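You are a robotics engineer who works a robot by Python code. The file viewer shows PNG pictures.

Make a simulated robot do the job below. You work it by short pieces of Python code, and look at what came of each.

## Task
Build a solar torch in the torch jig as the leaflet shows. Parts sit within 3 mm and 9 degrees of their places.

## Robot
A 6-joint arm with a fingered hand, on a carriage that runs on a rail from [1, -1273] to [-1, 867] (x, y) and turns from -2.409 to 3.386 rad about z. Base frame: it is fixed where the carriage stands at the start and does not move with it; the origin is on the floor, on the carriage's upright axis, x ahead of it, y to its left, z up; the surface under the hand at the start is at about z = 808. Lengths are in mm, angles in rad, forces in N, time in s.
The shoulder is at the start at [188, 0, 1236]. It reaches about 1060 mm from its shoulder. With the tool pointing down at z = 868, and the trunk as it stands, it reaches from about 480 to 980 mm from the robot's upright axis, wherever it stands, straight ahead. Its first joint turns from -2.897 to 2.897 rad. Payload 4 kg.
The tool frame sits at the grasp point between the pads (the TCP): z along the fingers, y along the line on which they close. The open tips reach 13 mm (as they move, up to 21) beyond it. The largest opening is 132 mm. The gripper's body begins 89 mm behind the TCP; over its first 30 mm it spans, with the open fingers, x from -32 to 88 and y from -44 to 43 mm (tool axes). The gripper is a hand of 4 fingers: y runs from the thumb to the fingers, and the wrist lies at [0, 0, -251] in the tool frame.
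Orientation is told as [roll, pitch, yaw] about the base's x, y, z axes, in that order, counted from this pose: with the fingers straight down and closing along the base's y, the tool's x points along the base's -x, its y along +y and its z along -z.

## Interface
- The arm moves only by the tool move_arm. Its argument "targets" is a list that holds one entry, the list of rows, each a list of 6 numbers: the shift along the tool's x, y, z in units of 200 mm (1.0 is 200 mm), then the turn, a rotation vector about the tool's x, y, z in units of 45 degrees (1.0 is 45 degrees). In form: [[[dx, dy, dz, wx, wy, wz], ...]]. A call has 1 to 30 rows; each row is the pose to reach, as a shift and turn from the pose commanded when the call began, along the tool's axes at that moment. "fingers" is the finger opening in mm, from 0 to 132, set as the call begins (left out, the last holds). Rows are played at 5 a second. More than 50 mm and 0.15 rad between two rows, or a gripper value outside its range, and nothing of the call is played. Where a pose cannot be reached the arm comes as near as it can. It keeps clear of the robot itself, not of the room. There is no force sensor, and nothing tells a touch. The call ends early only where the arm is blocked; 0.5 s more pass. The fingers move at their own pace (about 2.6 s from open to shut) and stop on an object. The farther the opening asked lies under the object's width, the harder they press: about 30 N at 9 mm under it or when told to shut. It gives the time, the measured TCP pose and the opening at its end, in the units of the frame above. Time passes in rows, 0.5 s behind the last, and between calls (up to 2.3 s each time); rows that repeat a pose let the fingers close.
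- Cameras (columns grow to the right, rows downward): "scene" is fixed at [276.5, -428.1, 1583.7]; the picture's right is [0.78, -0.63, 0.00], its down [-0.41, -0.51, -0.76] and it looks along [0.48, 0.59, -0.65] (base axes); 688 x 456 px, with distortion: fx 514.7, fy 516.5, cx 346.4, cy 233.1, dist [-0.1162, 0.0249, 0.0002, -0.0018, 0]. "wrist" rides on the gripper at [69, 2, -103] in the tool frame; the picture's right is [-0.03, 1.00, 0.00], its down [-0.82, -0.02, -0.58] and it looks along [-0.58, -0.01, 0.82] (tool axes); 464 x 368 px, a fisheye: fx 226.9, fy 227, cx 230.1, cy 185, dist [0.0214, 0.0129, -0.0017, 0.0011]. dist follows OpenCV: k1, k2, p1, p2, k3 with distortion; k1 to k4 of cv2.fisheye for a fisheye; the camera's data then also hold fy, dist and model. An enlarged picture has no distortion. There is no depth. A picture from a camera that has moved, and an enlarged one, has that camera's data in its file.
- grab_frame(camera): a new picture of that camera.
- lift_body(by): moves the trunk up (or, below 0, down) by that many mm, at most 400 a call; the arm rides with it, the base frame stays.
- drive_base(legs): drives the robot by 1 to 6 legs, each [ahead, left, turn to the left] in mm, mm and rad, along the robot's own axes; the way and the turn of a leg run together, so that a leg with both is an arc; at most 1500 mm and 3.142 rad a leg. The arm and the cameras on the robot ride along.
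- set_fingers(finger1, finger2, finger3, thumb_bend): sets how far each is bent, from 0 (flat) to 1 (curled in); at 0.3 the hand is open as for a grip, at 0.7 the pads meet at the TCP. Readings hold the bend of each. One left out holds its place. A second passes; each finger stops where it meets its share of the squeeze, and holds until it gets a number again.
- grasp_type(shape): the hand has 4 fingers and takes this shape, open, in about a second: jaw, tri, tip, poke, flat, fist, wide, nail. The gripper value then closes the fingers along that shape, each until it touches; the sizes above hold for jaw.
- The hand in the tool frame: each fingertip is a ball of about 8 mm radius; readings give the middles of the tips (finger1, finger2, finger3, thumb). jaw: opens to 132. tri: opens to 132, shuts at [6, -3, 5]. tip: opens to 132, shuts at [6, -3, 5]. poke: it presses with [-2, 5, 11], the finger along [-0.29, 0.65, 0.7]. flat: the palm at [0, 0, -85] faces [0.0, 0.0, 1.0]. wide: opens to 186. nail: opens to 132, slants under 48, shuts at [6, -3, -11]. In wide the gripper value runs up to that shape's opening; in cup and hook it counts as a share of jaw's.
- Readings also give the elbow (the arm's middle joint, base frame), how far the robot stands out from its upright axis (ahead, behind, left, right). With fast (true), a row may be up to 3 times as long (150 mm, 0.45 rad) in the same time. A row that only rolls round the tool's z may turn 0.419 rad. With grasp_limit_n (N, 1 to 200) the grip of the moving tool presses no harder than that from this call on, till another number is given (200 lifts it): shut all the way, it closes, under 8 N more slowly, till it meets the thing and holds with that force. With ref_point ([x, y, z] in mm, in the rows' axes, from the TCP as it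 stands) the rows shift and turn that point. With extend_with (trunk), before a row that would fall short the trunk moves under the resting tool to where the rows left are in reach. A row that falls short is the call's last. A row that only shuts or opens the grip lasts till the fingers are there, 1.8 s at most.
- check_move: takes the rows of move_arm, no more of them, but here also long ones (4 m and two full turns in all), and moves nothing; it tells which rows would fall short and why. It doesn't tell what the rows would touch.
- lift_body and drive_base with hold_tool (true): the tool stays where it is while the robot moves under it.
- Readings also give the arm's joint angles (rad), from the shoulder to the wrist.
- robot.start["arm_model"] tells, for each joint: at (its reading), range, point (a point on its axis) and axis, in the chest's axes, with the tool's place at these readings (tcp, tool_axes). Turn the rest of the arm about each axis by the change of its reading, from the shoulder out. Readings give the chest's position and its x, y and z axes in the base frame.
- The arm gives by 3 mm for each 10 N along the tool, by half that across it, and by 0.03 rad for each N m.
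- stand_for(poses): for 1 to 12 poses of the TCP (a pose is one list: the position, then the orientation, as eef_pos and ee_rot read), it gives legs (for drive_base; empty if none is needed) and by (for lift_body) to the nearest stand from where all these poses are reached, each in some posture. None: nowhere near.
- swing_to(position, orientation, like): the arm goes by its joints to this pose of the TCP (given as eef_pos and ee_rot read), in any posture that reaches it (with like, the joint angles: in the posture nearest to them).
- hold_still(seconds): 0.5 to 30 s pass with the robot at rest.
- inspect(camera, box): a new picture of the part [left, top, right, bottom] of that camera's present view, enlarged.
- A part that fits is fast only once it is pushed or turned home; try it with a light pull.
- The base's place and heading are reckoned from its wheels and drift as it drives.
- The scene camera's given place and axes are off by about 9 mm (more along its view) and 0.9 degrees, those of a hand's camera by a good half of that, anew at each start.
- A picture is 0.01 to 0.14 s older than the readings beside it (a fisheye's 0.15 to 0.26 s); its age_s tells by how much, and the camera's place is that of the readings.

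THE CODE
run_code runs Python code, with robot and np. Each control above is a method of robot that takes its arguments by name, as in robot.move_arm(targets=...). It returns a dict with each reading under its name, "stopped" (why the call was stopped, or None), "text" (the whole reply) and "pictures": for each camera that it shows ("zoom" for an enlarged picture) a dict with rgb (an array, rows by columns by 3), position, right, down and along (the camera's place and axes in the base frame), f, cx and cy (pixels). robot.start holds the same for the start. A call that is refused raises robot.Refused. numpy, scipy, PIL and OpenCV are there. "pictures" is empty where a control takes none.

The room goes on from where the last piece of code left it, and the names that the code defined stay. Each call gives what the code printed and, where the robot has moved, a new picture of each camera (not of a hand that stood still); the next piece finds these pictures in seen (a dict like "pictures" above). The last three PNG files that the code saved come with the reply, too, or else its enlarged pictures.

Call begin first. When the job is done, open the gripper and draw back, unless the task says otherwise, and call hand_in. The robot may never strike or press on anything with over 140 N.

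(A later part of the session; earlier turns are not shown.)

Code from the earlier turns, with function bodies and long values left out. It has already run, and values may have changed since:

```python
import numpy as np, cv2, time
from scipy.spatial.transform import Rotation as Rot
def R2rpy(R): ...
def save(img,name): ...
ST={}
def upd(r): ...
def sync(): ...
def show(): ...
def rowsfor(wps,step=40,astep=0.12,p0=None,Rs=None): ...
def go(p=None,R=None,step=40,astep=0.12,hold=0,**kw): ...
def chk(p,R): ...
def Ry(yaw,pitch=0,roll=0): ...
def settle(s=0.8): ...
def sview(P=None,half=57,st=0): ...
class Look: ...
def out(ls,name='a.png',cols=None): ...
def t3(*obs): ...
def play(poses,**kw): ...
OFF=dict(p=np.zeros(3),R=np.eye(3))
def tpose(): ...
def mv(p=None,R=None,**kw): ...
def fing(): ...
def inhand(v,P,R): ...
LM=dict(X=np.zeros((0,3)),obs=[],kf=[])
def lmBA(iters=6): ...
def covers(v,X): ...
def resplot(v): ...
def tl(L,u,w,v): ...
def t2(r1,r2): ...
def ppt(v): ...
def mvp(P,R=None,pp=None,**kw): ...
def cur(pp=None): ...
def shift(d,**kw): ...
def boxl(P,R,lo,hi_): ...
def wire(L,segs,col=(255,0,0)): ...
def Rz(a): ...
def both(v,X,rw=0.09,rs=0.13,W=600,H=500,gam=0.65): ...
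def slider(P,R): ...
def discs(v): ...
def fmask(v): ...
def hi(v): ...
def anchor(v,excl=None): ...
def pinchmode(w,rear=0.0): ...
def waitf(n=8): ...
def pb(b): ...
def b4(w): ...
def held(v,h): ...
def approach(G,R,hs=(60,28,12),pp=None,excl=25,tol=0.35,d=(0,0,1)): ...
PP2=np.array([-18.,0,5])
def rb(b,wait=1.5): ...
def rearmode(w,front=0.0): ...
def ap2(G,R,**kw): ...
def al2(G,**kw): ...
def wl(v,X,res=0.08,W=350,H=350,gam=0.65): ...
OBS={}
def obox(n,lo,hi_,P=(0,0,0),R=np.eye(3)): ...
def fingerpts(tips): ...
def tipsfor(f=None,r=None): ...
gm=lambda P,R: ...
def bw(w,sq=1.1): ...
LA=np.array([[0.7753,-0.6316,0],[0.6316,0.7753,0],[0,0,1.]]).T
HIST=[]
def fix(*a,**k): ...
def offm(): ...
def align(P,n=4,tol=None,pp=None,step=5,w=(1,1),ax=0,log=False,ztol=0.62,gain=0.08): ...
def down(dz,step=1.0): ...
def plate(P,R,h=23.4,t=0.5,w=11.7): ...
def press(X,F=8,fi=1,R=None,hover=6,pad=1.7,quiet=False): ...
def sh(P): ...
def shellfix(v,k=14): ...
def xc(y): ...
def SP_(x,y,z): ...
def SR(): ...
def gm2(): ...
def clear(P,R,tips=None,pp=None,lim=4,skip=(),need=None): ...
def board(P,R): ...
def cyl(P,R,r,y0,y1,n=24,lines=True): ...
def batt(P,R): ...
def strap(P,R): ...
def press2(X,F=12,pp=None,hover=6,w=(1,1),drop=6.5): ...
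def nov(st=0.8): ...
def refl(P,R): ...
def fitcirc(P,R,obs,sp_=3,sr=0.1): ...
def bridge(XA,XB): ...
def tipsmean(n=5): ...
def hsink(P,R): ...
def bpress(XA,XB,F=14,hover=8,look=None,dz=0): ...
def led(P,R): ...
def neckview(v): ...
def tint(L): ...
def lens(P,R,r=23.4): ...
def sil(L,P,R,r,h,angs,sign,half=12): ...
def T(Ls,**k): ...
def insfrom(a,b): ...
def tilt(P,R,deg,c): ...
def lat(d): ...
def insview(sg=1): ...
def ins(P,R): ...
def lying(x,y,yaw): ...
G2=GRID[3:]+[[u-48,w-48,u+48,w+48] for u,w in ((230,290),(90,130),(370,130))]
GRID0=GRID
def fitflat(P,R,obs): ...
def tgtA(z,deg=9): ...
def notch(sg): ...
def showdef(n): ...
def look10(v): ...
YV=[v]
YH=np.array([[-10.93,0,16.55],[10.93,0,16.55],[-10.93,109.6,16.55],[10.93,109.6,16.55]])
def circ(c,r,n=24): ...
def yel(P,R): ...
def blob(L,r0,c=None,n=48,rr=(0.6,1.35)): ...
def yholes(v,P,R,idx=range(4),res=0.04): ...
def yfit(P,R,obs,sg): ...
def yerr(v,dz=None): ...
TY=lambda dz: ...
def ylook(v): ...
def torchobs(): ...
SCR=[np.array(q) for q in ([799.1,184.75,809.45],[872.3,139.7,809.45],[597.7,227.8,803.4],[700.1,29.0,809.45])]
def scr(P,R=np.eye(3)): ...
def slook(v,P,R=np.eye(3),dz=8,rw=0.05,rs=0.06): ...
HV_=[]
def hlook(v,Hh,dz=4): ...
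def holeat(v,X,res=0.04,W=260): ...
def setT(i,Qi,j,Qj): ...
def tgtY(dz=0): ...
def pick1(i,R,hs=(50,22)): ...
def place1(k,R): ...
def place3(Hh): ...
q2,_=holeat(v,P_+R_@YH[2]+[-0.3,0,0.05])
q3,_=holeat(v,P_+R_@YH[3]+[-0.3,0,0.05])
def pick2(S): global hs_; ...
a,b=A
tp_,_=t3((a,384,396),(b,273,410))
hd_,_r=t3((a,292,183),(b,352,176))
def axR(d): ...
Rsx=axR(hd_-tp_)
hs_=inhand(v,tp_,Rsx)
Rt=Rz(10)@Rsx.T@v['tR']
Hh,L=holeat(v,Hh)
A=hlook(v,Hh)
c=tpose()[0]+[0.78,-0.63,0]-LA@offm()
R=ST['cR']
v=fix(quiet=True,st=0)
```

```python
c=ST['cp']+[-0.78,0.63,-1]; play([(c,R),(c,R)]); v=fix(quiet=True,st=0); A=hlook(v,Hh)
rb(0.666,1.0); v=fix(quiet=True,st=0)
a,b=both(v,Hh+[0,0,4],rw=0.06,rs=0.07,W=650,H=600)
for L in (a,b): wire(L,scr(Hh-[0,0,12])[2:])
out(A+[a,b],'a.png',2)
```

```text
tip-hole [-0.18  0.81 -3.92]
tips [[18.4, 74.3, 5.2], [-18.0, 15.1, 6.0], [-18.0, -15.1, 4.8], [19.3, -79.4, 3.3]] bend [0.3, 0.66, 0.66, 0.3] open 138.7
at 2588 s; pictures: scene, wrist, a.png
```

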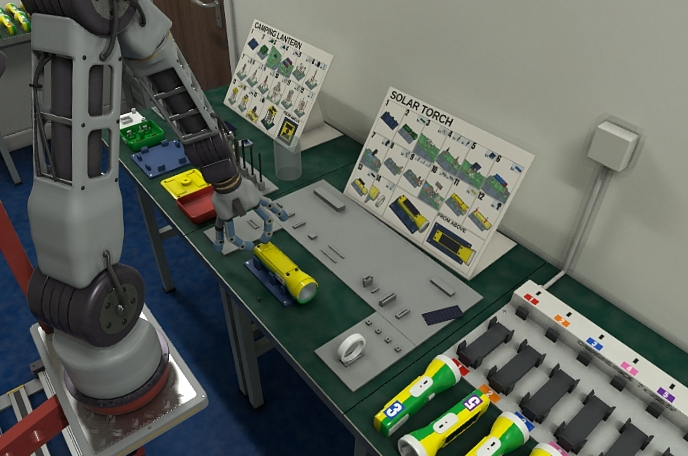

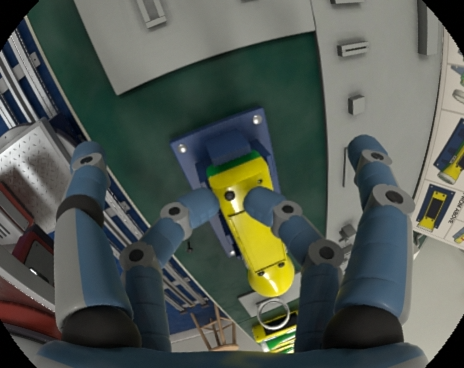

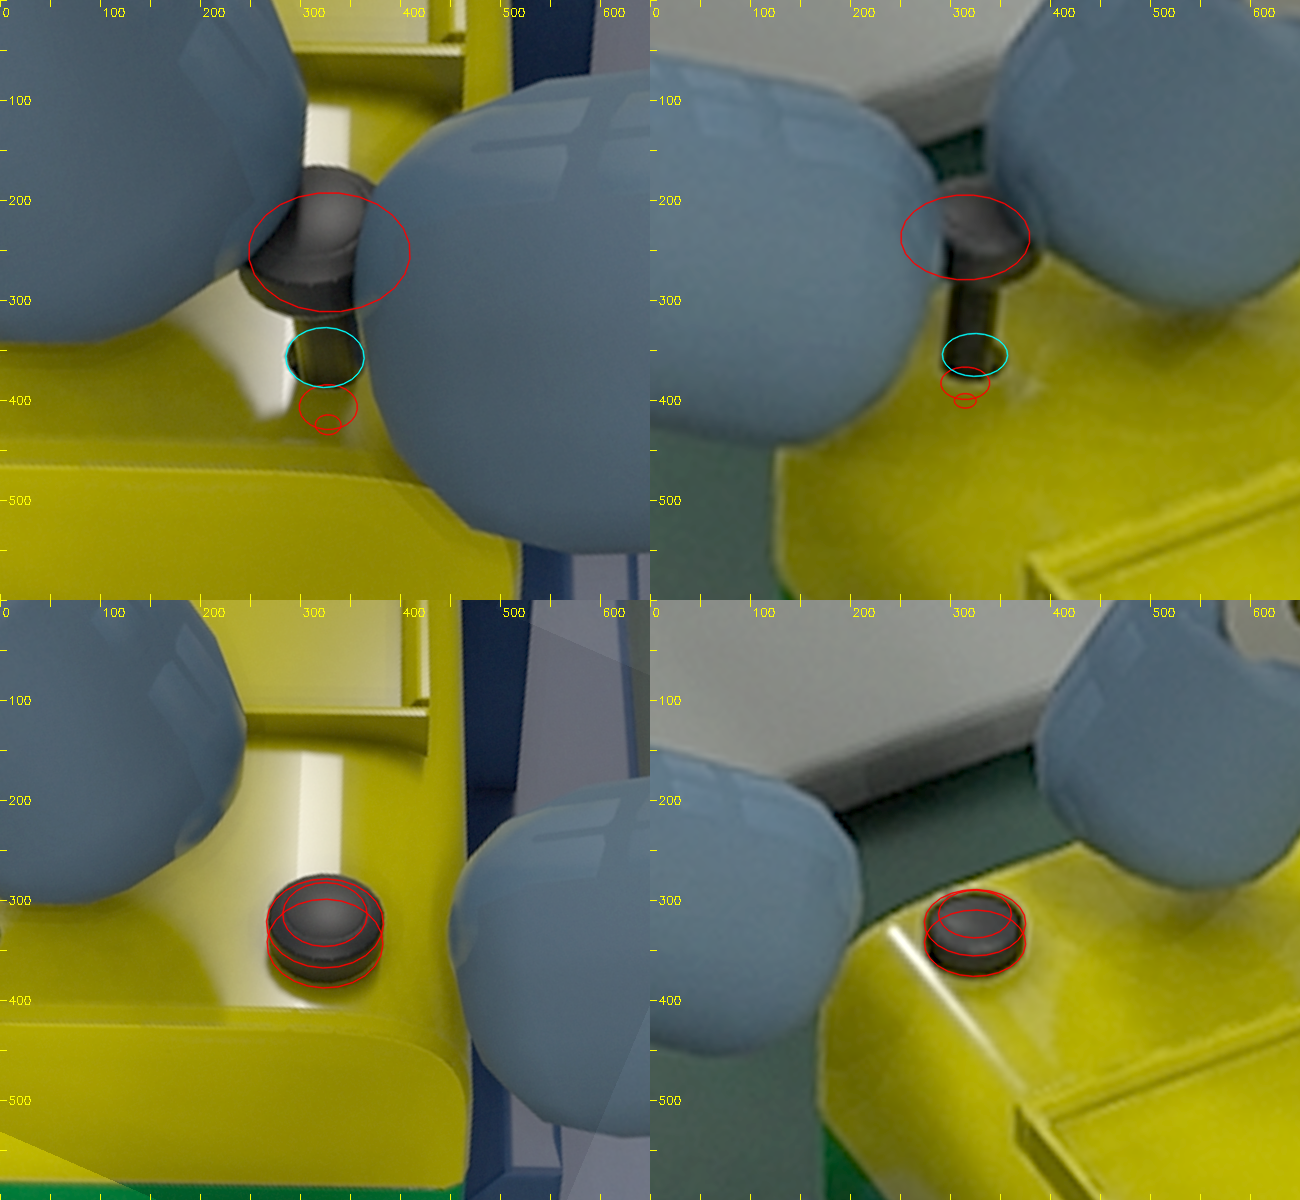

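```python
shift([0,0,25],step=8); mvp([660,300,925],Ry(-90),pp=PP2,step=20); v=fix()
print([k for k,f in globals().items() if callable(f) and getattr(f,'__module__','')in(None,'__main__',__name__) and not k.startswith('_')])
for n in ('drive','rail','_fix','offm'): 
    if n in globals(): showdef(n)
for yw in (-40,-30,0):
    R=Ry(yw); print(yw,chk(SCR[2]+[0,0,12]-R@PP2-OFF['p'],R)[:400])
print(ST['r']['text']); save(np.zeros((8,8,3)),'a.png')
```

```text
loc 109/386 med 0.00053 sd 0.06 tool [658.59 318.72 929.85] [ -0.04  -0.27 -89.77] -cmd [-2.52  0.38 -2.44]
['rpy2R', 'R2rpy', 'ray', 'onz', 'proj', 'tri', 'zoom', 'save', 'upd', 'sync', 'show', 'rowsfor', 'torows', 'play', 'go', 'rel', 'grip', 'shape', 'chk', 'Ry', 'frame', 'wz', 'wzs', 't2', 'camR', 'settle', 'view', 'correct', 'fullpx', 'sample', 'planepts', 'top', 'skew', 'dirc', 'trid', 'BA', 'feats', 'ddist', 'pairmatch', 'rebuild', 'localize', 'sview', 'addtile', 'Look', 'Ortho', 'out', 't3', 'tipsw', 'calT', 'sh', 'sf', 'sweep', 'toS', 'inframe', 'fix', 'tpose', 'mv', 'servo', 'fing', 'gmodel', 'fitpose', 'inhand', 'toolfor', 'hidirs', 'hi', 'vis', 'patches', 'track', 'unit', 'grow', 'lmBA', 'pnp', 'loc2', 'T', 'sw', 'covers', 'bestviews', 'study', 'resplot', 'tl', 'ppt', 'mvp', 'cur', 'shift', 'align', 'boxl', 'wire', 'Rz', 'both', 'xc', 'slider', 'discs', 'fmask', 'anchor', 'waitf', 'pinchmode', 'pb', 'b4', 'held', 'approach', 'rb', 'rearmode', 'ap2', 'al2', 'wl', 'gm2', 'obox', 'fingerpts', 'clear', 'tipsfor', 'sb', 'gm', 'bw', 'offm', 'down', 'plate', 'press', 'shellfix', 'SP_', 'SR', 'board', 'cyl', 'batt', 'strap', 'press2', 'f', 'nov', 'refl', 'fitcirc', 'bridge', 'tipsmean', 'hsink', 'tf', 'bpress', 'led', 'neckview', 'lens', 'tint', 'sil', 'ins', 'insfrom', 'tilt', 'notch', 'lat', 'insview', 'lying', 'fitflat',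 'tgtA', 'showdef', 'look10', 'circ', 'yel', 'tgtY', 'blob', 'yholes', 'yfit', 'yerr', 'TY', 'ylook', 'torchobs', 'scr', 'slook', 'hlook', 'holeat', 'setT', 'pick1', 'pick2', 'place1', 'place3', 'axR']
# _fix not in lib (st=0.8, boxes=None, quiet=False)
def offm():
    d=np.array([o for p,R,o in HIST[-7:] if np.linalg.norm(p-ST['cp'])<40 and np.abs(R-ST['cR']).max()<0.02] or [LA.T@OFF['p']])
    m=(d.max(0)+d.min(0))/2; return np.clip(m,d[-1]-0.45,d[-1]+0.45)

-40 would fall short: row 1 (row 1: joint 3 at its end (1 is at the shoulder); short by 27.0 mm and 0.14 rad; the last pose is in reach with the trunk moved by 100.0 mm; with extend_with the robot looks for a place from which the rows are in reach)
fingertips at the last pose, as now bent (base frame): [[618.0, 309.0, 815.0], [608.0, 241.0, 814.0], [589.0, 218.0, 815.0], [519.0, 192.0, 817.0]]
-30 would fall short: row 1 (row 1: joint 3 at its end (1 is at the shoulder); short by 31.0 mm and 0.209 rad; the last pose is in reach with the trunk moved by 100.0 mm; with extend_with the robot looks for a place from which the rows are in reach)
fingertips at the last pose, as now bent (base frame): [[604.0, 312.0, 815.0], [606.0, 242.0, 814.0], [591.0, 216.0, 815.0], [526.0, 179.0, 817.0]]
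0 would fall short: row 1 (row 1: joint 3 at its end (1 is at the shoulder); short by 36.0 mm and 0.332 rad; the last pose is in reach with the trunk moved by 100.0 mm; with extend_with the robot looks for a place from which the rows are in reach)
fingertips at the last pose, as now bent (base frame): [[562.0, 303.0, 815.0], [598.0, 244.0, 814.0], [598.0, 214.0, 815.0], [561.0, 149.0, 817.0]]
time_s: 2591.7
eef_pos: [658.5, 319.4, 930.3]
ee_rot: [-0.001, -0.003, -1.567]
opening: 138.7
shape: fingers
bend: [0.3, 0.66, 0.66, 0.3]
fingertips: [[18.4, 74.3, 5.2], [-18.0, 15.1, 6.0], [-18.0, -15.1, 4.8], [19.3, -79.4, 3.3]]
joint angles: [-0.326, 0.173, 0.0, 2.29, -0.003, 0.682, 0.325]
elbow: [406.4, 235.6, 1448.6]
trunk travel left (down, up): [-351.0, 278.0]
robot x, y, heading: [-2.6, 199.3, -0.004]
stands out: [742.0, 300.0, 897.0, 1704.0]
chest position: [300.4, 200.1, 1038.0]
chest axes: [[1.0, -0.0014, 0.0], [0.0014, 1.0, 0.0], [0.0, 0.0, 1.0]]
at 2592 s; pictures: scene, wrist, a.png
```

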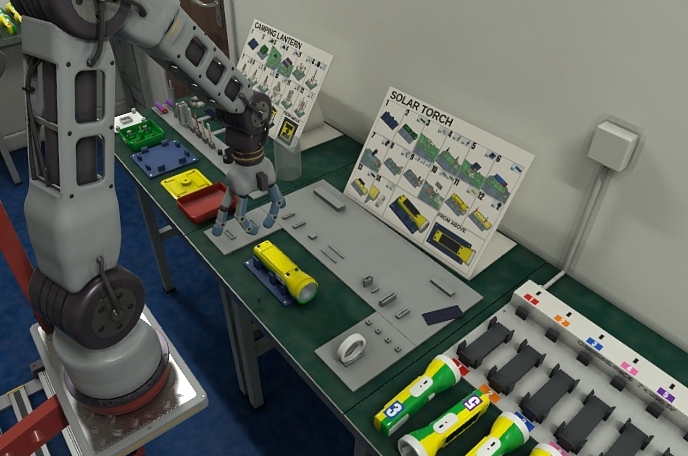

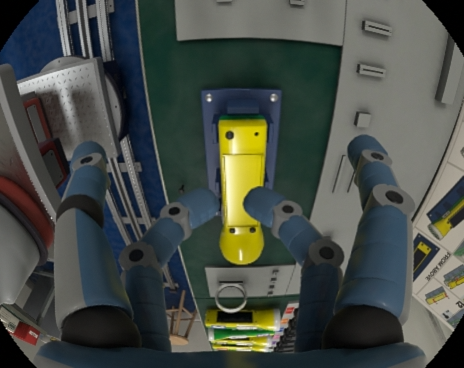

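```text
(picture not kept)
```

```python
o0=ST['cp']-ST['p']; upd(robot.lift_body(by=130)); print(ST['r']['text'][:700]); sync(); OFF['p']=np.array([0,-0.5,-0.4]); HIST.clear()
mv([660,300,950],Ry(-90),step=30); v=fix(); v=fix()
for yw in (-40,-30,0):
    R=Ry(yw); print(yw,chk(SCR[2]+[0,0,12]-R@PP2-OFF['p'],R)[:200])
save(np.zeros((8,8,3)),'a.png')
```

```text
time_s: 2593.8
eef_pos: [660.7, 319.5, 1058.7]
ee_rot: [-0.001, -0.003, -1.567]
opening: 138.7
shape: fingers
bend: [0.3, 0.66, 0.66, 0.3]
fingertips: [[18.4, 74.3, 5.2], [-18.0, 15.1, 6.0], [-18.0, -15.1, 4.8], [19.3, -79.4, 3.3]]
joint angles: [-0.283, 0.271, 0.0, 2.133, -0.003, 0.742, 0.281]
elbow: [387.1, 243.3, 1562.6]
trunk travel left (down, up): [-481.0, 148.0]
robot x, y, heading: [-2.6, 199.3, -0.004]
stands out: [743.0, 300.0, 897.0, 1704.0]
chest position: [243.4, 199.2, 1163.0]
chest axes: [[1.0, -0.0014, 0.0002], [0.0014, 1.0, 0.0], [-0.0002, 0.0, 1.0]]
loc 146/446 med 0.00040 sd 0.06 tool [659.07 300.14 951.01] [  0.1    0.12 -90.25] -cmd [-0.93 -0.36  0.61]
loc 147/446 med 0.00040 sd 0.06 tool [659.06 300.16 951.12] [  0.11   0.12 -90.26] -cmd [-0.94 -0.34  0.72]
-40 every row is in reach
fingertips at the last pose, as now bent (base frame): [[617.0, 309.0, 816.0], [606.0, 241.0, 815.0], [587.0, 218.0, 816.0], [517.0, 192.0, 817.0]]
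-30 every row is in reach
fingertips at the last pose, as now bent (base frame): [[603.0, 311.0, 816.0], [604.0, 242.0, 815.0], [589.0, 216.0, 816.0], [525.0, 179.0, 817.0]]
0 every row is in reach
fingertips at the last pose, as now bent (base frame): [[561.0, 303.0, 816.0], [597.0, 244.0, 815.0], [597.0, 214.0, 816.0], [559.0, 149.0, 817.0]]
at 2597 s; pictures: scene, wrist, a.png
```

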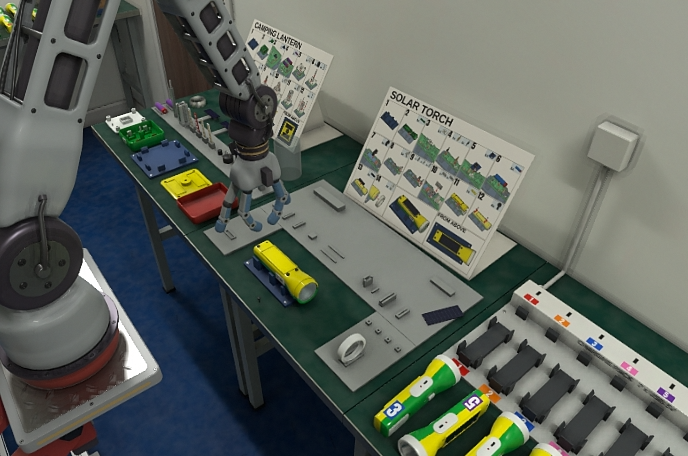

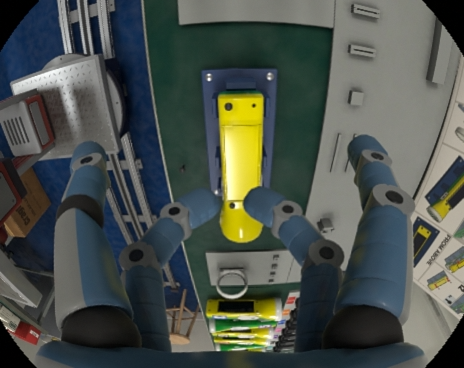

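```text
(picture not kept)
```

```python
print(G2); GRID=G2
R3=Ry(-30); v,S0_=pick1(2,R3); out(slook(v,S0_)); print(v['ninl'])
```

```text
[[182, 4, 278, 100], [272, 4, 368, 100], [102, 87, 198, 183], [182, 87, 278, 183], [262, 87, 358, 183], [137, 167, 233, 263], [227, 167, 323, 263], [182, 242, 278, 338], [182, 242, 278, 338], [42, 82, 138, 178], [322, 82, 418, 178]]
clear: ['table-f1tip 4.1']
tips [[18.4, 74.3, 5.2], [-18.3, 17.3, 6.1], [-18.7, -15.6, 4.7], [19.3, -79.4, 3.3]] bend [0.3, 0.65, 0.65, 0.3] open 138.7
align n 14 err [0.83 0.23 0.3 ] rpy [ -0.11   0.36 -30.35]
14
at 2605 s; pictures: scene, wrist, a.png
```

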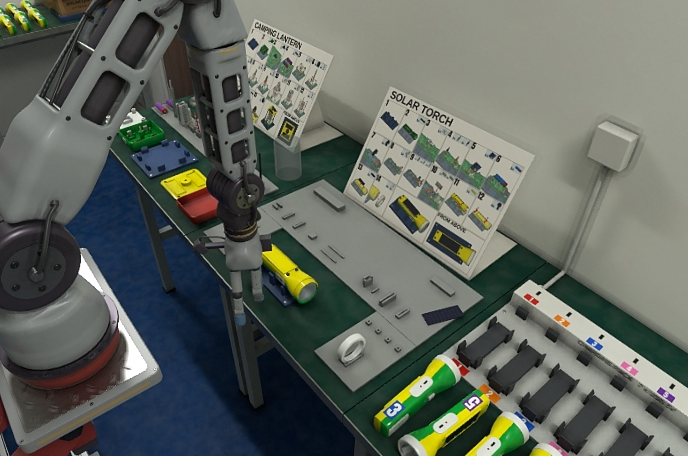

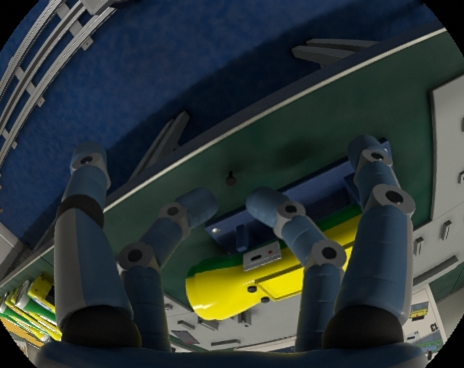

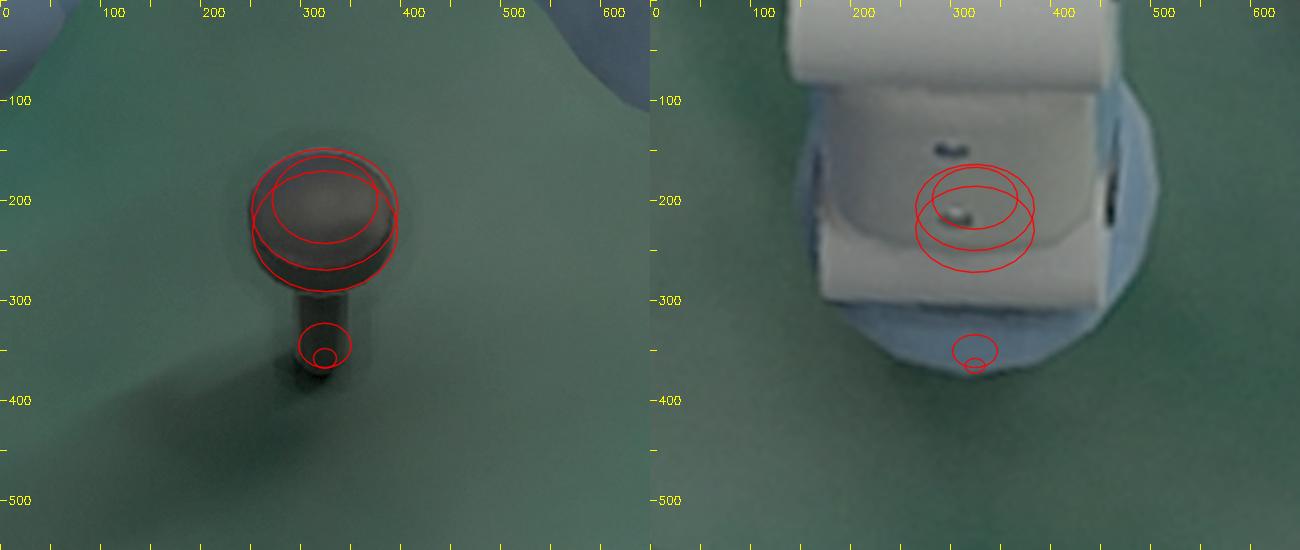

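```python
G3=[[u-48,w-48,u+48,w+48] for u,w in [(230,215),(310,190),(230,135),(400,130),(414,215),(414,300),(225,318),(140,270),(50,300),(320,100)]]
GRID=G3; v=fix(); anchor(v,(S0_,25)); print([ (h[2]@LA.T).round(2) for h in HIST[-8:]])
G=S0_+[0,0,11.5]; tx=tpose()[1][:,0]; G=G+0.2*tx; ax=np.degrees(np.arctan2(tx[1],tx[0]))
v=al2(G+[0,0,9],n=2,step=5,w=(2,1),ax=ax); anchor(v,(G,25)); v=al2(G,n=3,step=3,w=(2,1),ax=ax); print('tool err',tpose()[1].T@(cur(PP2)-G),OFF['p'])
rb(0.672,0.8); v=fix(); out(slook(v,S0_)); print(inhand(v,S0_,np.eye(3))[0])
```

```text
loc 25/94 med 0.00043 sd 0.13 tool [583.5  237.16 842.6 ] [ -0.29   0.36 -30.48] -cmd [-1.42  0.61  2.43]
[array([-0.93, -0.36,  0.61]), array([-0.94, -0.34,  0.72]), array([-1.76,  0.49,  1.2 ]), array([-2.37,  0.29,  2.43]), array([-1.9 ,  0.56,  2.69]), array([-1.42,  0.61,  2.43])]
align n 26 err [-0.    0.01  0.57] rpy [ -0.18   0.45 -30.35]
align n 26 err [ 0.31 -0.27 -0.59] rpy [ -0.07   0.66 -30.4 ]
tool err [-0.41 -0.08  0.58] [-1.3  -0.05  2.43]
tips [[18.4, 74.3, 5.2], [-18.2, 12.5, 5.5], [-17.6, -13.4, 4.6], [19.3, -79.4, 3.3]] bend [0.3, 0.67, 0.67, 0.3] open 138.7
loc 23/39 med 0.00046 sd 0.08 tool [582.39 236.72 819.88] [ -0.06   0.64 -30.4 ] -cmd [-1.28 -0.04  2.43]
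[-17.9    0.07  15.93]
at 2614 s; pictures: scene, wrist, a.png
```

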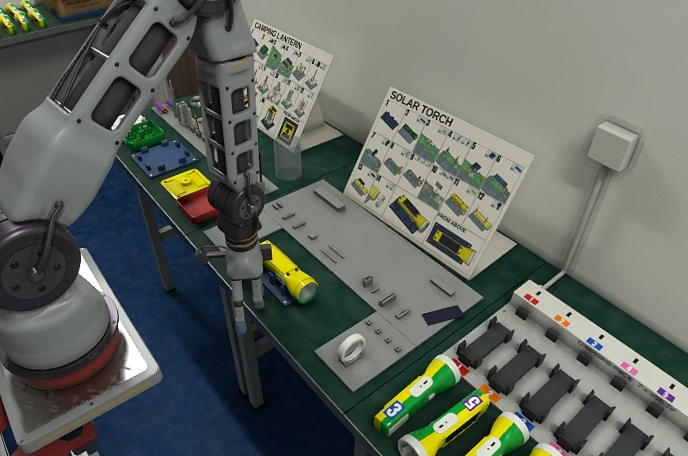

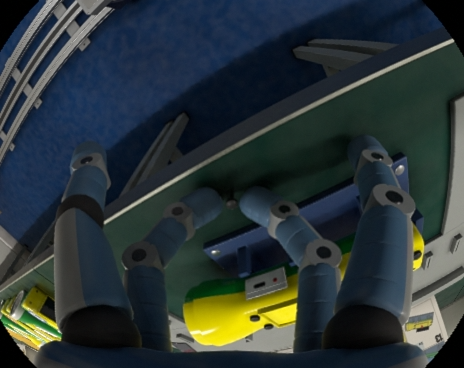

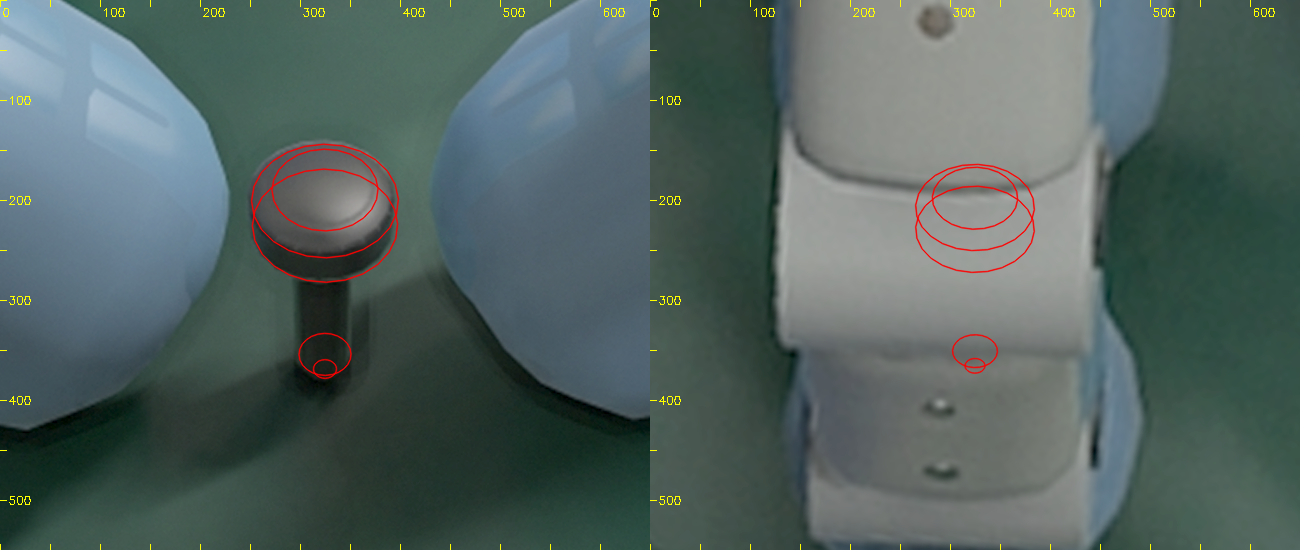

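```python
show(); print(v['tp']-v['p'])
for w in (YV+HV_+LM['kf'][-14:]): print(w['p'],(w['tp']-w['p']).round(2),w.get('ninl'))
save(np.zeros((8,8,3)),'a.png')
```

```text
t 2613.5 pos [581.7, 237.6, 818.6] rot [0.001, 0.003, -0.529] open 138.7 cmd [583.66 236.76 817.44] [-0.0, 0.001, -0.522] j [-0.11, 0.747, 0.0, 2.438, -0.03, -0.042, -0.902]
[ 0.69 -0.88  1.28]
[915.1 205.5 958.7] [-2.78 -1.44 -0.54] 106
[920.9 207.  901. ] [-2.55 -1.14  0.08] 49
[924.7 221.2 847.1] [-2.12 -1.69  1.49] 27
[671.3 142.5 909. ] [ 0.45 -0.33 -0.81] 66
[670.3 199.8 907.5] [-0.22 -0.21  0.26] 122
[671.3 252.4 908. ] [-0.32 -1.11 -0.44] 140
[924.4 220.4 828.5] [-1.82 -0.91  1.06] 20
[800.  203.  874.9] [-2.09  0.52  1.46] 129
[800.  203.6 848.1] [-1.22 -0.62 -0.1 ] 91
[798.7 203.1 834.7] [-0.33 -0.09  1.46] 89
[871.4 158.8 876.1] [-1.55  0.13  0.22] 34
[874.3 158.  847.5] [-2.33 -0.49  0.49] 61
[874.4 156.4 834.6] [-2.38  1.09  1.12] 49
[715.   40.6 876. ] [-0.63  0.87  1.52] 109
[716.4  39.3 846.9] [-1.46  0.34  1.61] 132
[716.2  38.2 833.6] [-1.13  1.42  1.45] 129
[580.6 238.6 870.7] [ 0.69 -0.98  0.23] 26
[583.  237.7 841.2] [ 0.03 -0.58  1.67] 14
[583.  237.7 841.2] [ 0.5  -0.54  1.4 ] 25
[581.3 238.5 829.5] [ 0.73 -1.5   0.46] 26
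at 2614 s; pictures: a.png
```

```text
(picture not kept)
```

```python
rb(0.682,0.6); rb(0.690,1.0); v=fix(quiet=True); h=inhand(v,S0_,np.eye(3)); h[0][1]=0.0; h[0][0]-=0.2; hs_=h; A=slook(v,held(v,hs_)[0])
shift([0,0,3],step=1.5); settle(2); v=fix(quiet=True); B=slook(v,held(v,hs_)[0]); out([A[0],B[0]]); print(hs_[0])
```

```text
tips [[18.4, 74.3, 5.2], [-18.7, 11.5, 5.7], [-17.9, -10.7, 4.8], [19.3, -79.4, 3.3]] bend [0.3, 0.67, 0.68, 0.3] open 138.7
tips [[18.4, 74.3, 5.2], [-18.7, 10.3, 5.5], [-18.4, -9.6, 5.3], [19.3, -79.4, 3.3]] bend [0.3, 0.69, 0.69, 0.3] open 138.7
[-17.75   0.    15.5 ]
at 2621 s; pictures: scene, wrist, a.png
```

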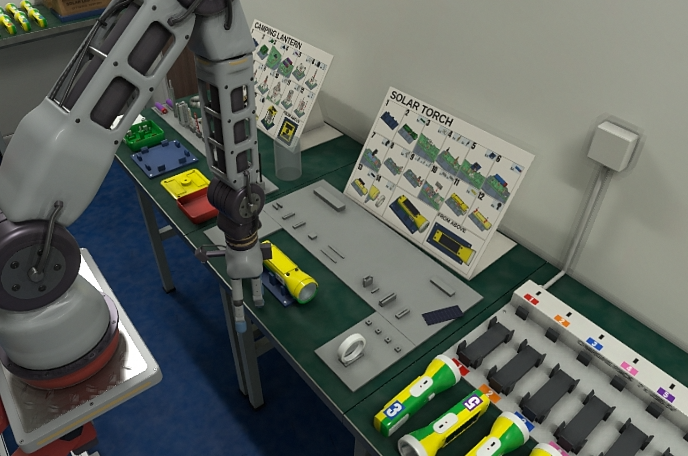

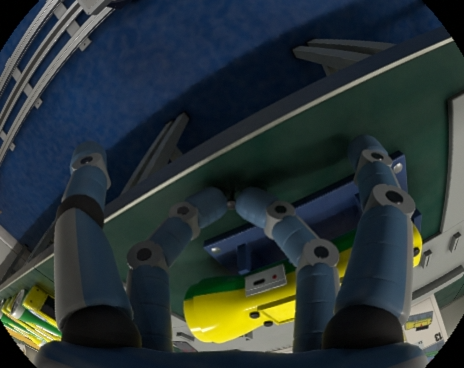

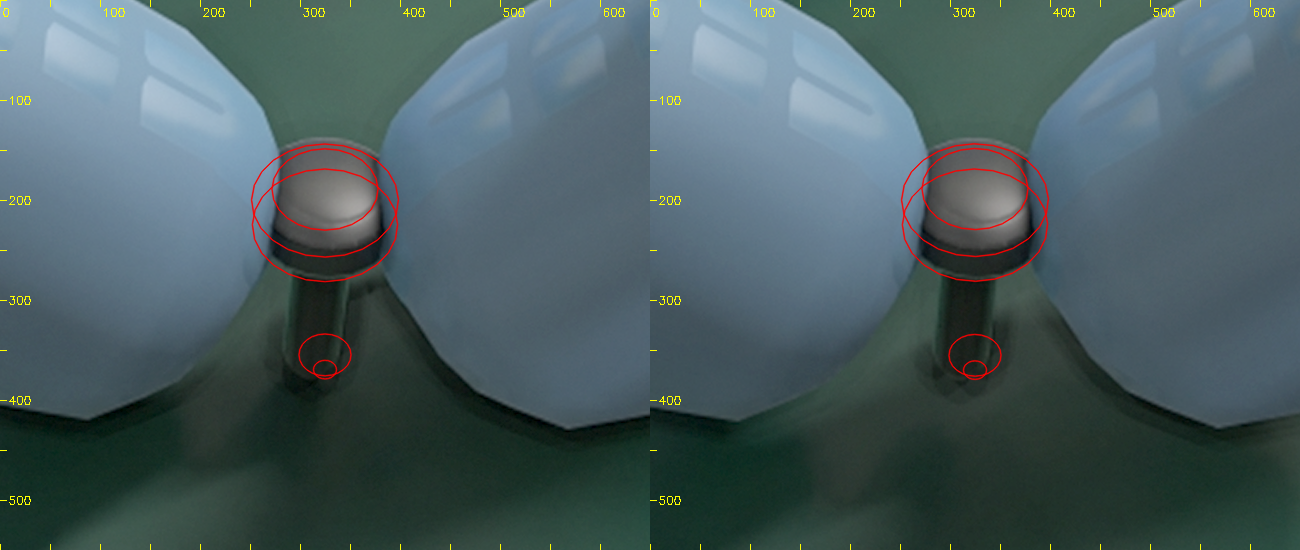

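```python
OBS.pop('screw2'); GRID=GRID0
c=cur(hs_[0]); ps=rowsfor([(ST['cp']+[0,0,12],ST['cR'])],6); play(ps); mvp([c[0]+5,c[1],893],pp=hs_[0],step=25)
mvp([672,312,890],Ry(-112),pp=hs_[0],step=20,astep=0.14); v=fix(); mvp(q3+[0,0,12],pp=hs_[0],step=8); v=fix(); Hh,L=holeat(v,q3); A=slook(v,held(v,hs_)[0],rw=0.04,rs=0.045); out(A+[L])
```

```text
loc 63/302 med 0.00061 sd 0.10 tool [677.67 327.74 905.1 ] [  -0.2    -0.21 -111.67] -cmd [-2.24 -0.83  0.92]
loc 68/310 med 0.00065 sd 0.09 tool [685.96 334.56 888.97] [  -0.02   -0.18 -111.65] -cmd [-2.41 -0.97  0.75]
hole [679.49 318.2  861.7 ] d [-0.02  0.04] r 1.84
at 2628 s; pictures: scene, wrist, a.png
```

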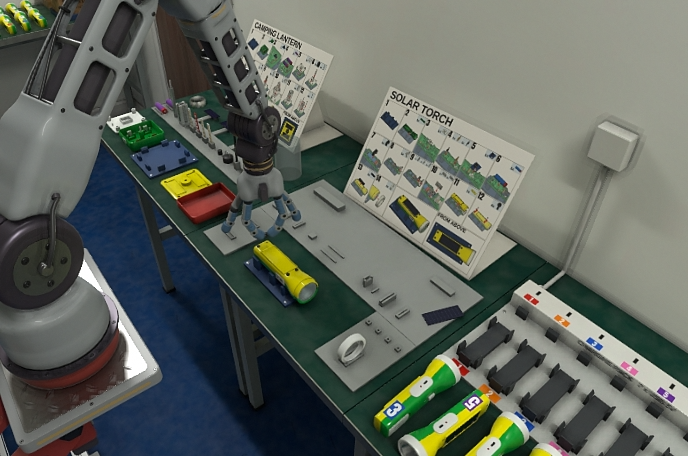

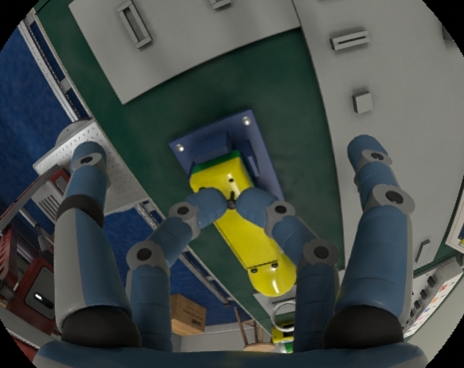

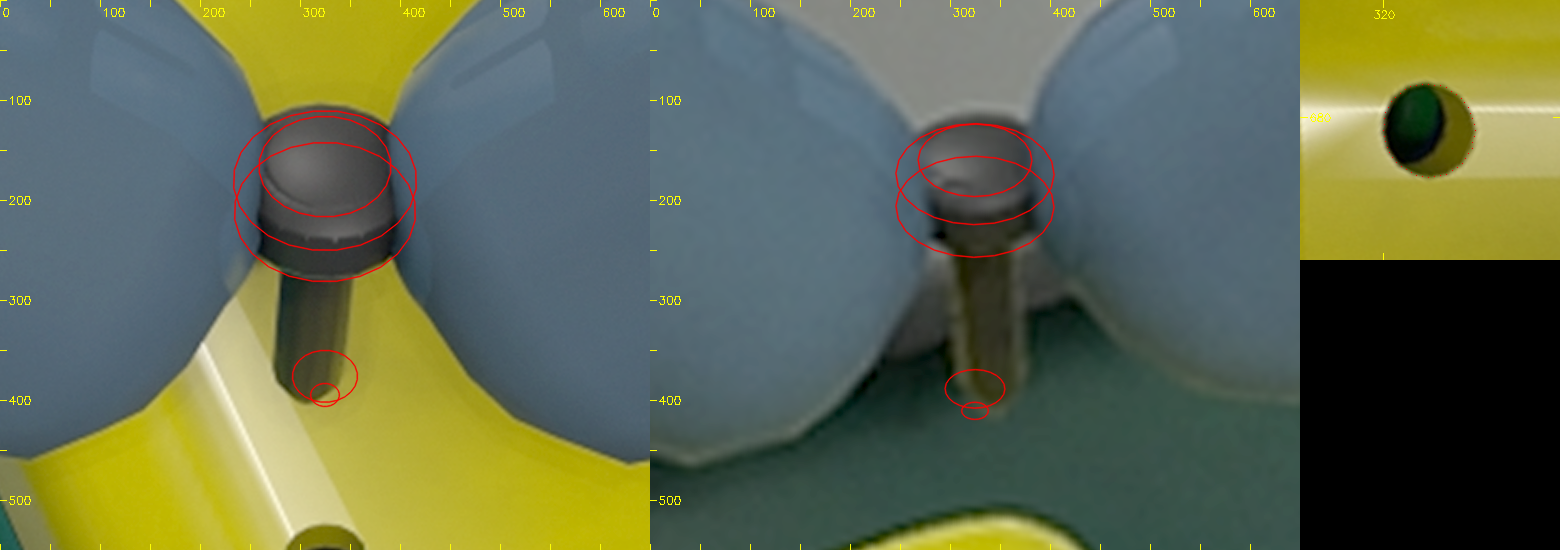

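```python
a,b=A
tp_,_=t3((a,305,393),(b,342,402)); hd_,_r=t3((a,326,170),(b,323,160)); print(tp_,hd_,_,_r,np.linalg.norm(hd_-tp_))
Rsx=axR(hd_-tp_); print(v['tR'].T@np.degrees(Rot.from_matrix(Rsx).as_rotvec())); hs_=inhand(v,tp_,Rsx); print(hs_[0])
Rt=Rz(8)@Rsx.T@v['tR']; clear(Hh-[0,0,3],Rt,pp=hs_[0],lim=3)
mvp(Hh+[0,0,6],Rt,pp=hs_[0],step=5); v=fix(); v=align(Hh+[0,0,2],pp=hs_[0],n=3,step=4); out(hlook(v,Hh))
```

```text
[680.2  317.84 873.81] [679.39 318.15 888.11] [0. 0.] [0. 0.] 14.321896673983673
[-3.48  0.02  0.01]
[-17.62   0.81  15.21]
clear: ['t_top-f3tip -0.3', 't_mid-f2tip 0.9']
loc 62/289 med 0.00078 sd 0.06 tool [684.03 334.97 883.42] [  -3.58   -0.32 -103.69] -cmd [-2.15 -1.35  1.3 ]
align n 55 err [ 0.2  -0.38 -0.42] rpy [  -3.59   -0.33 -103.69]
tip-hole [ 0.2  -0.38  1.58]
at 2632 s; pictures: scene, wrist, a.png
```

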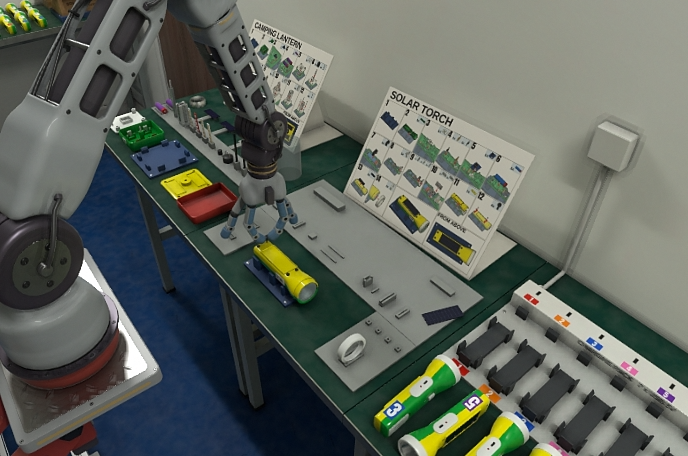

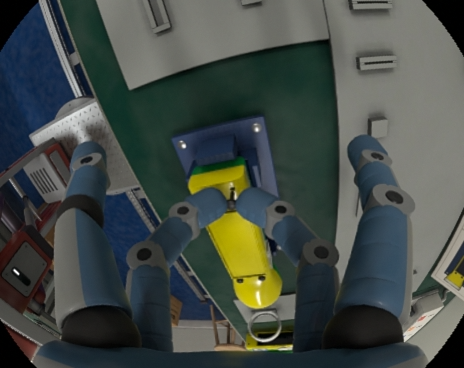

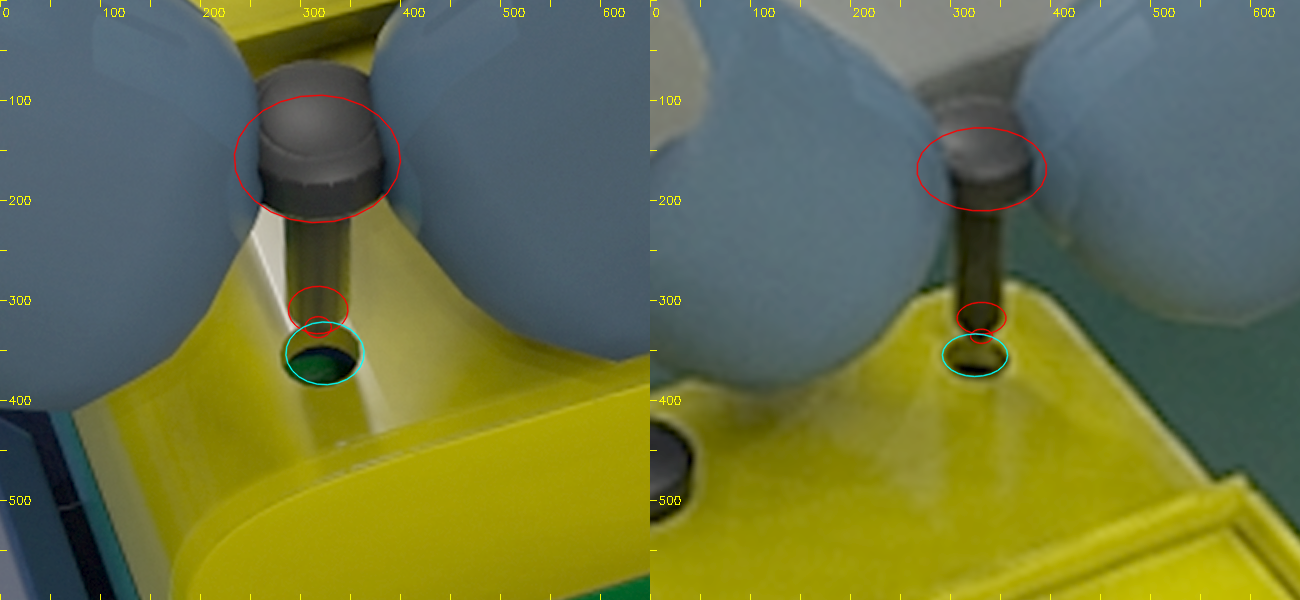

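```python
go(ST['cp']+[0,0,-4],step=1); v=fix(quiet=True); A=hlook(v,Hh); print(OFF['p'])
go(ST['cp']+[0,0,-1],step=1); v=fix(quiet=True); B=hlook(v,Hh); print(OFF['p']); out(A+B,'a.png',2)
```

```text
tip-hole [-0.07 -0.3  -2.49]
[-2.49 -1.23  1.21]
tip-hole [ 0.   -0.3  -3.45]
[-2.39 -1.23  1.25]
at 2635 s; pictures: scene, wrist, a.png
```

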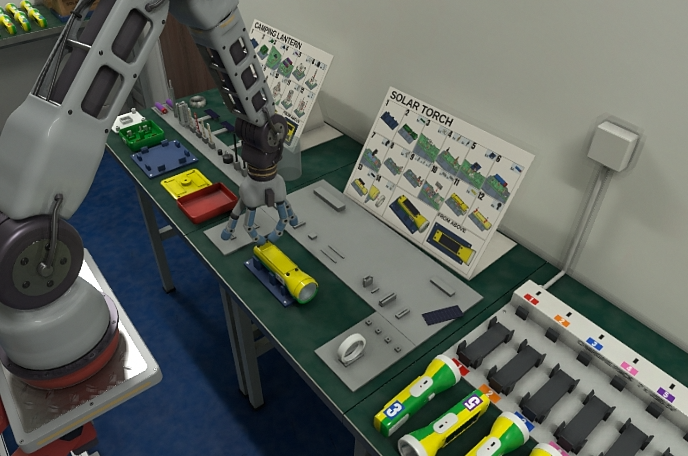

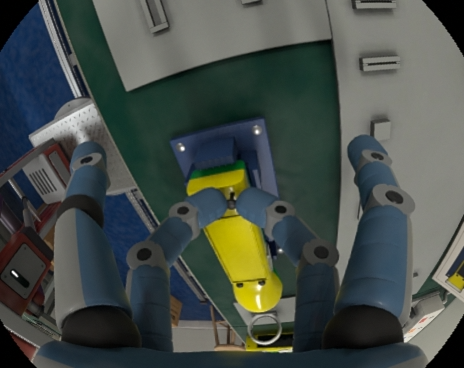

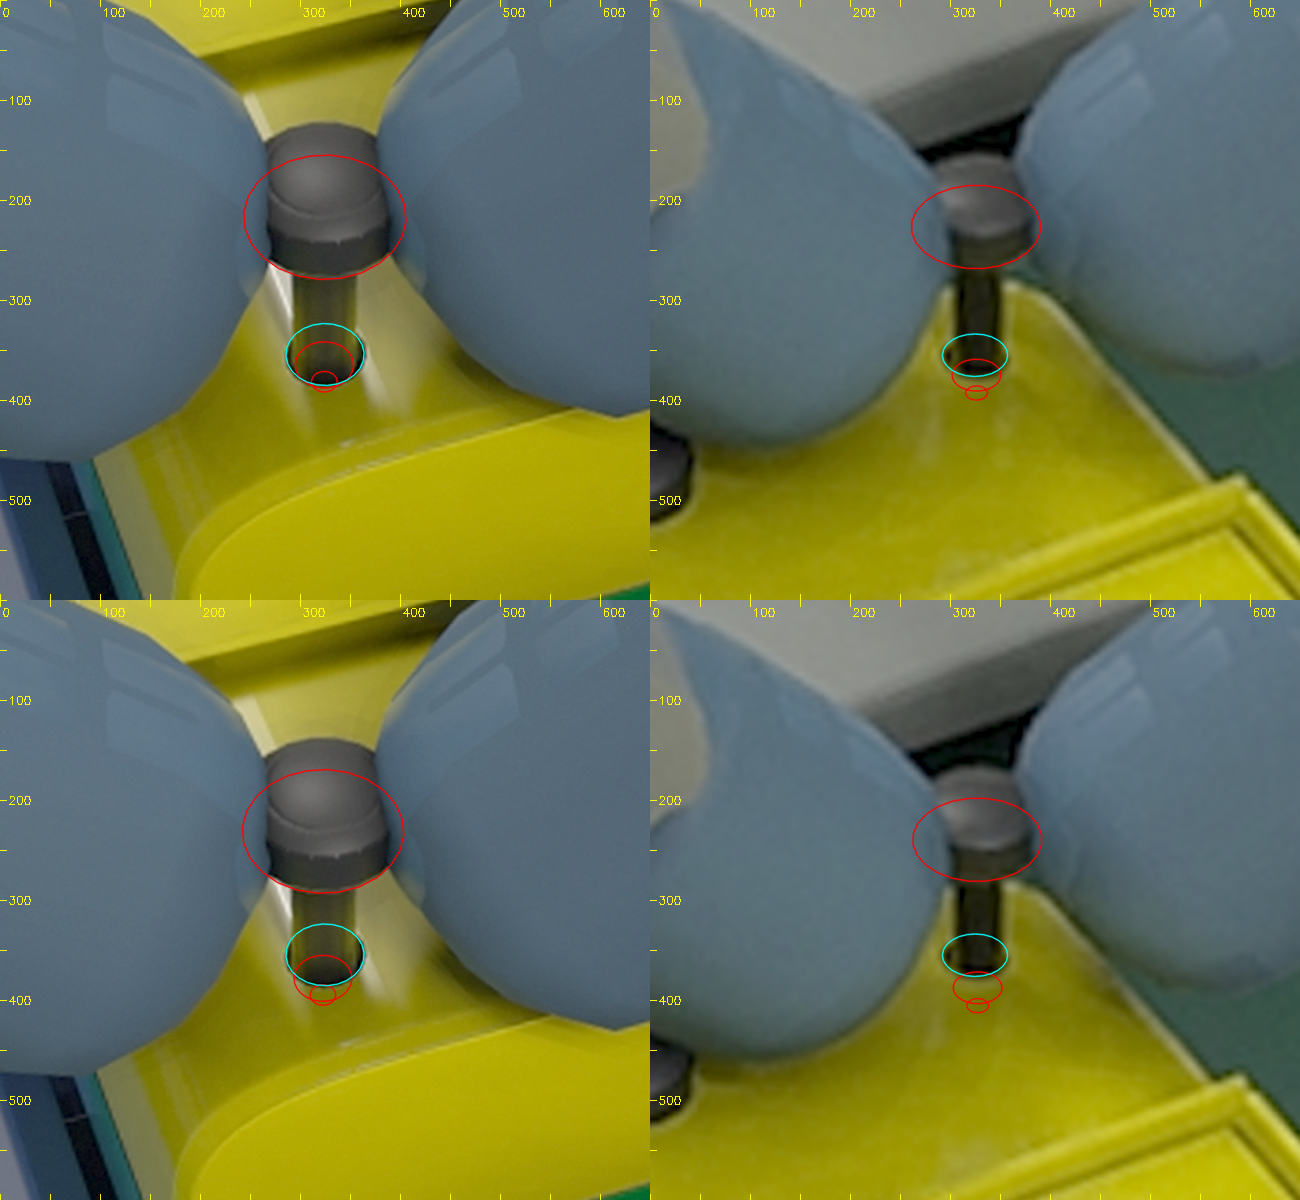

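```python
rb(0.670,1.0); shift([0,0,10],step=2); mv([669,262,905],Ry(-89.3),step=15); v=fix(); P_,R_=tgtY(0)
s=sview([[670,210,862],[668,318,862]]); Ls=[]
for y in (0,109.6):
    X=P_+R_@np.array([0,y,17.5]); a=wl(v,X,0.07,650,400); b=Look(s,X,0.07,650,400,gam=0.65)
    for L in (a,b):
        for k in range(4): wire(L,scr(P_+R_@YH[k]-[0,0,12])[2:4])
    Ls+=[a,b]
out(Ls,'a.png',2)
```

```text
tips [[18.4, 74.3, 5.2], [-18.4, 12.8, 4.8], [-18.5, -13.6, 5.1], [19.3, -79.4, 3.3]] bend [0.3, 0.67, 0.67, 0.3] open 138.7
loc 103/375 med 0.00043 sd 0.05 tool [669.49 262.7  905.14] [  0.12  -0.05 -89.39] -cmd [-1.91 -0.52  1.4 ]
at 2640 s; pictures: scene, wrist, a.png
```

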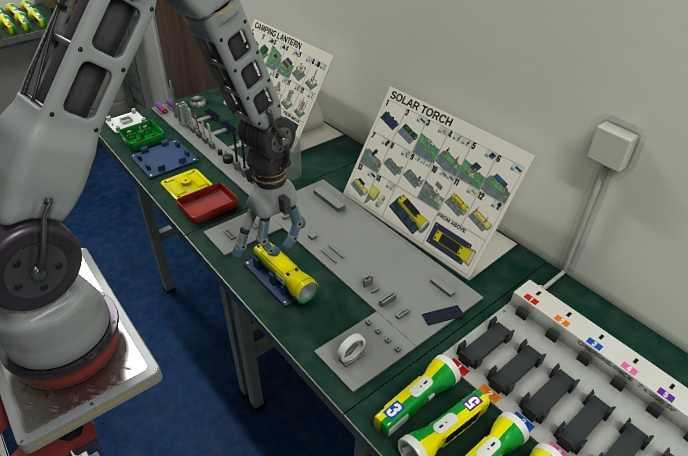

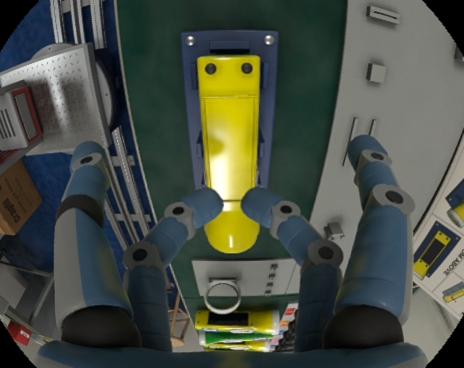

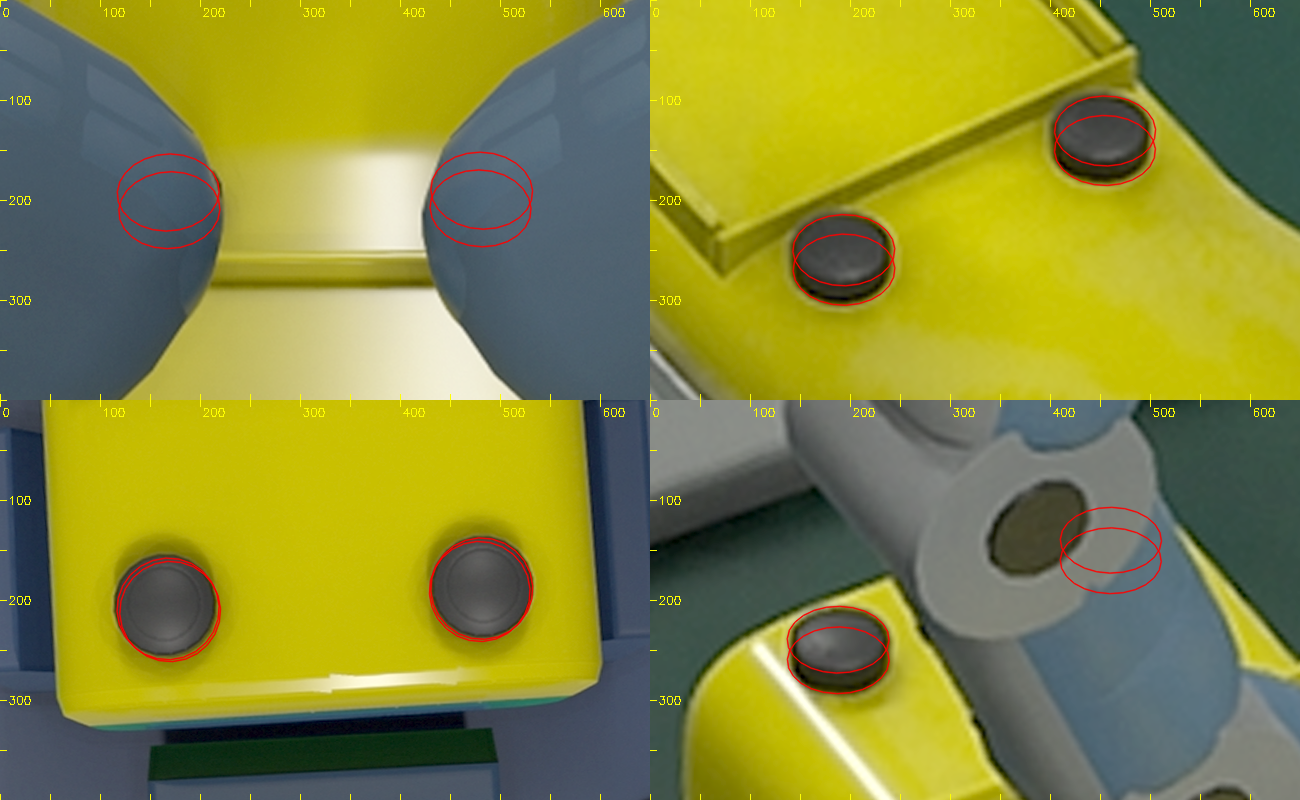

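```python
rb(0.684,1.0); waitf(); fing()
for y,dy in ((109.6,-0.5),(0,1.0)):
    X=P_+R_@np.array([0,y+dy,16.5+2.7]); mvp(X+[0,0,25],Ry(-89.3),pp=PP2,step=20); v=fix(quiet=True)
    v=align(X+[0,0,6.5+4],pp=PP2,n=3,step=5); c=ST['cp'].copy(); o=dict(OFF); n=len(HIST)
    down(cur(PP2)[2]-X[2]-6.5+0.3*30,step=1.5); v=fix(quiet=True); fing()
    print('top %.1f give %.1f'%(cur(PP2)[2]-6.5-X[2],v['tp'][2]-v['cp'][2]-o['p'][2]),cur(PP2)[:2]-X[:2])
    Ls=(Ls if y==0 else [])+list(both(v,X,rw=0.09,rs=0.12,W=650,H=500))
    go(c,step=2); OFF.update(o); del HIST[n:]; shift([0,0,15],step=8)
out(Ls,'a.png',2)
```

```text
tips [[18.4, 74.3, 5.2], [-17.6, 11.0, 4.4], [-17.8, -12.2, 5.2], [19.3, -79.4, 3.3]] bend [0.3, 0.68, 0.68, 0.3] open 138.7
tips [[18.4, 74.3, 5.2], [-17.6, 11.0, 4.4], [-17.8, -12.2, 5.2], [19.3, -79.4, 3.3]] bend [0.3, 0.68, 0.68, 0.3] open 138.7
align n 81 err [ 0.29 -0.27 -0.2 ] rpy [  0.09   0.06 -89.39]
t 2650.4 pos [668.6, 337.2, 875.1] rot [-0.002, -0.007, -1.557] open 138.7 cmd [669.81 336.54 866.02] [-0.0, 0.001, -1.555] j [-0.318, 0.67, 0.0, 2.159, -0.023, 0.318, 0.323]
Traceback (most recent call last):
  File "code300", line 5, in <module>
    down(cur(PP2)[2]-X[2]-6.5+0.3*30,step=1.5); v=fix(quiet=True); fing()
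    ~~~~^^^^^^^^^^^^^^^^^^^^^^^^^^^^^^^^^^^^^^
RuntimeError: move fell short or stopped
at 2651 s; pictures: scene, wrist, 12542_zoom.png, 12543_zoom.png, 12544_zoom.png
```

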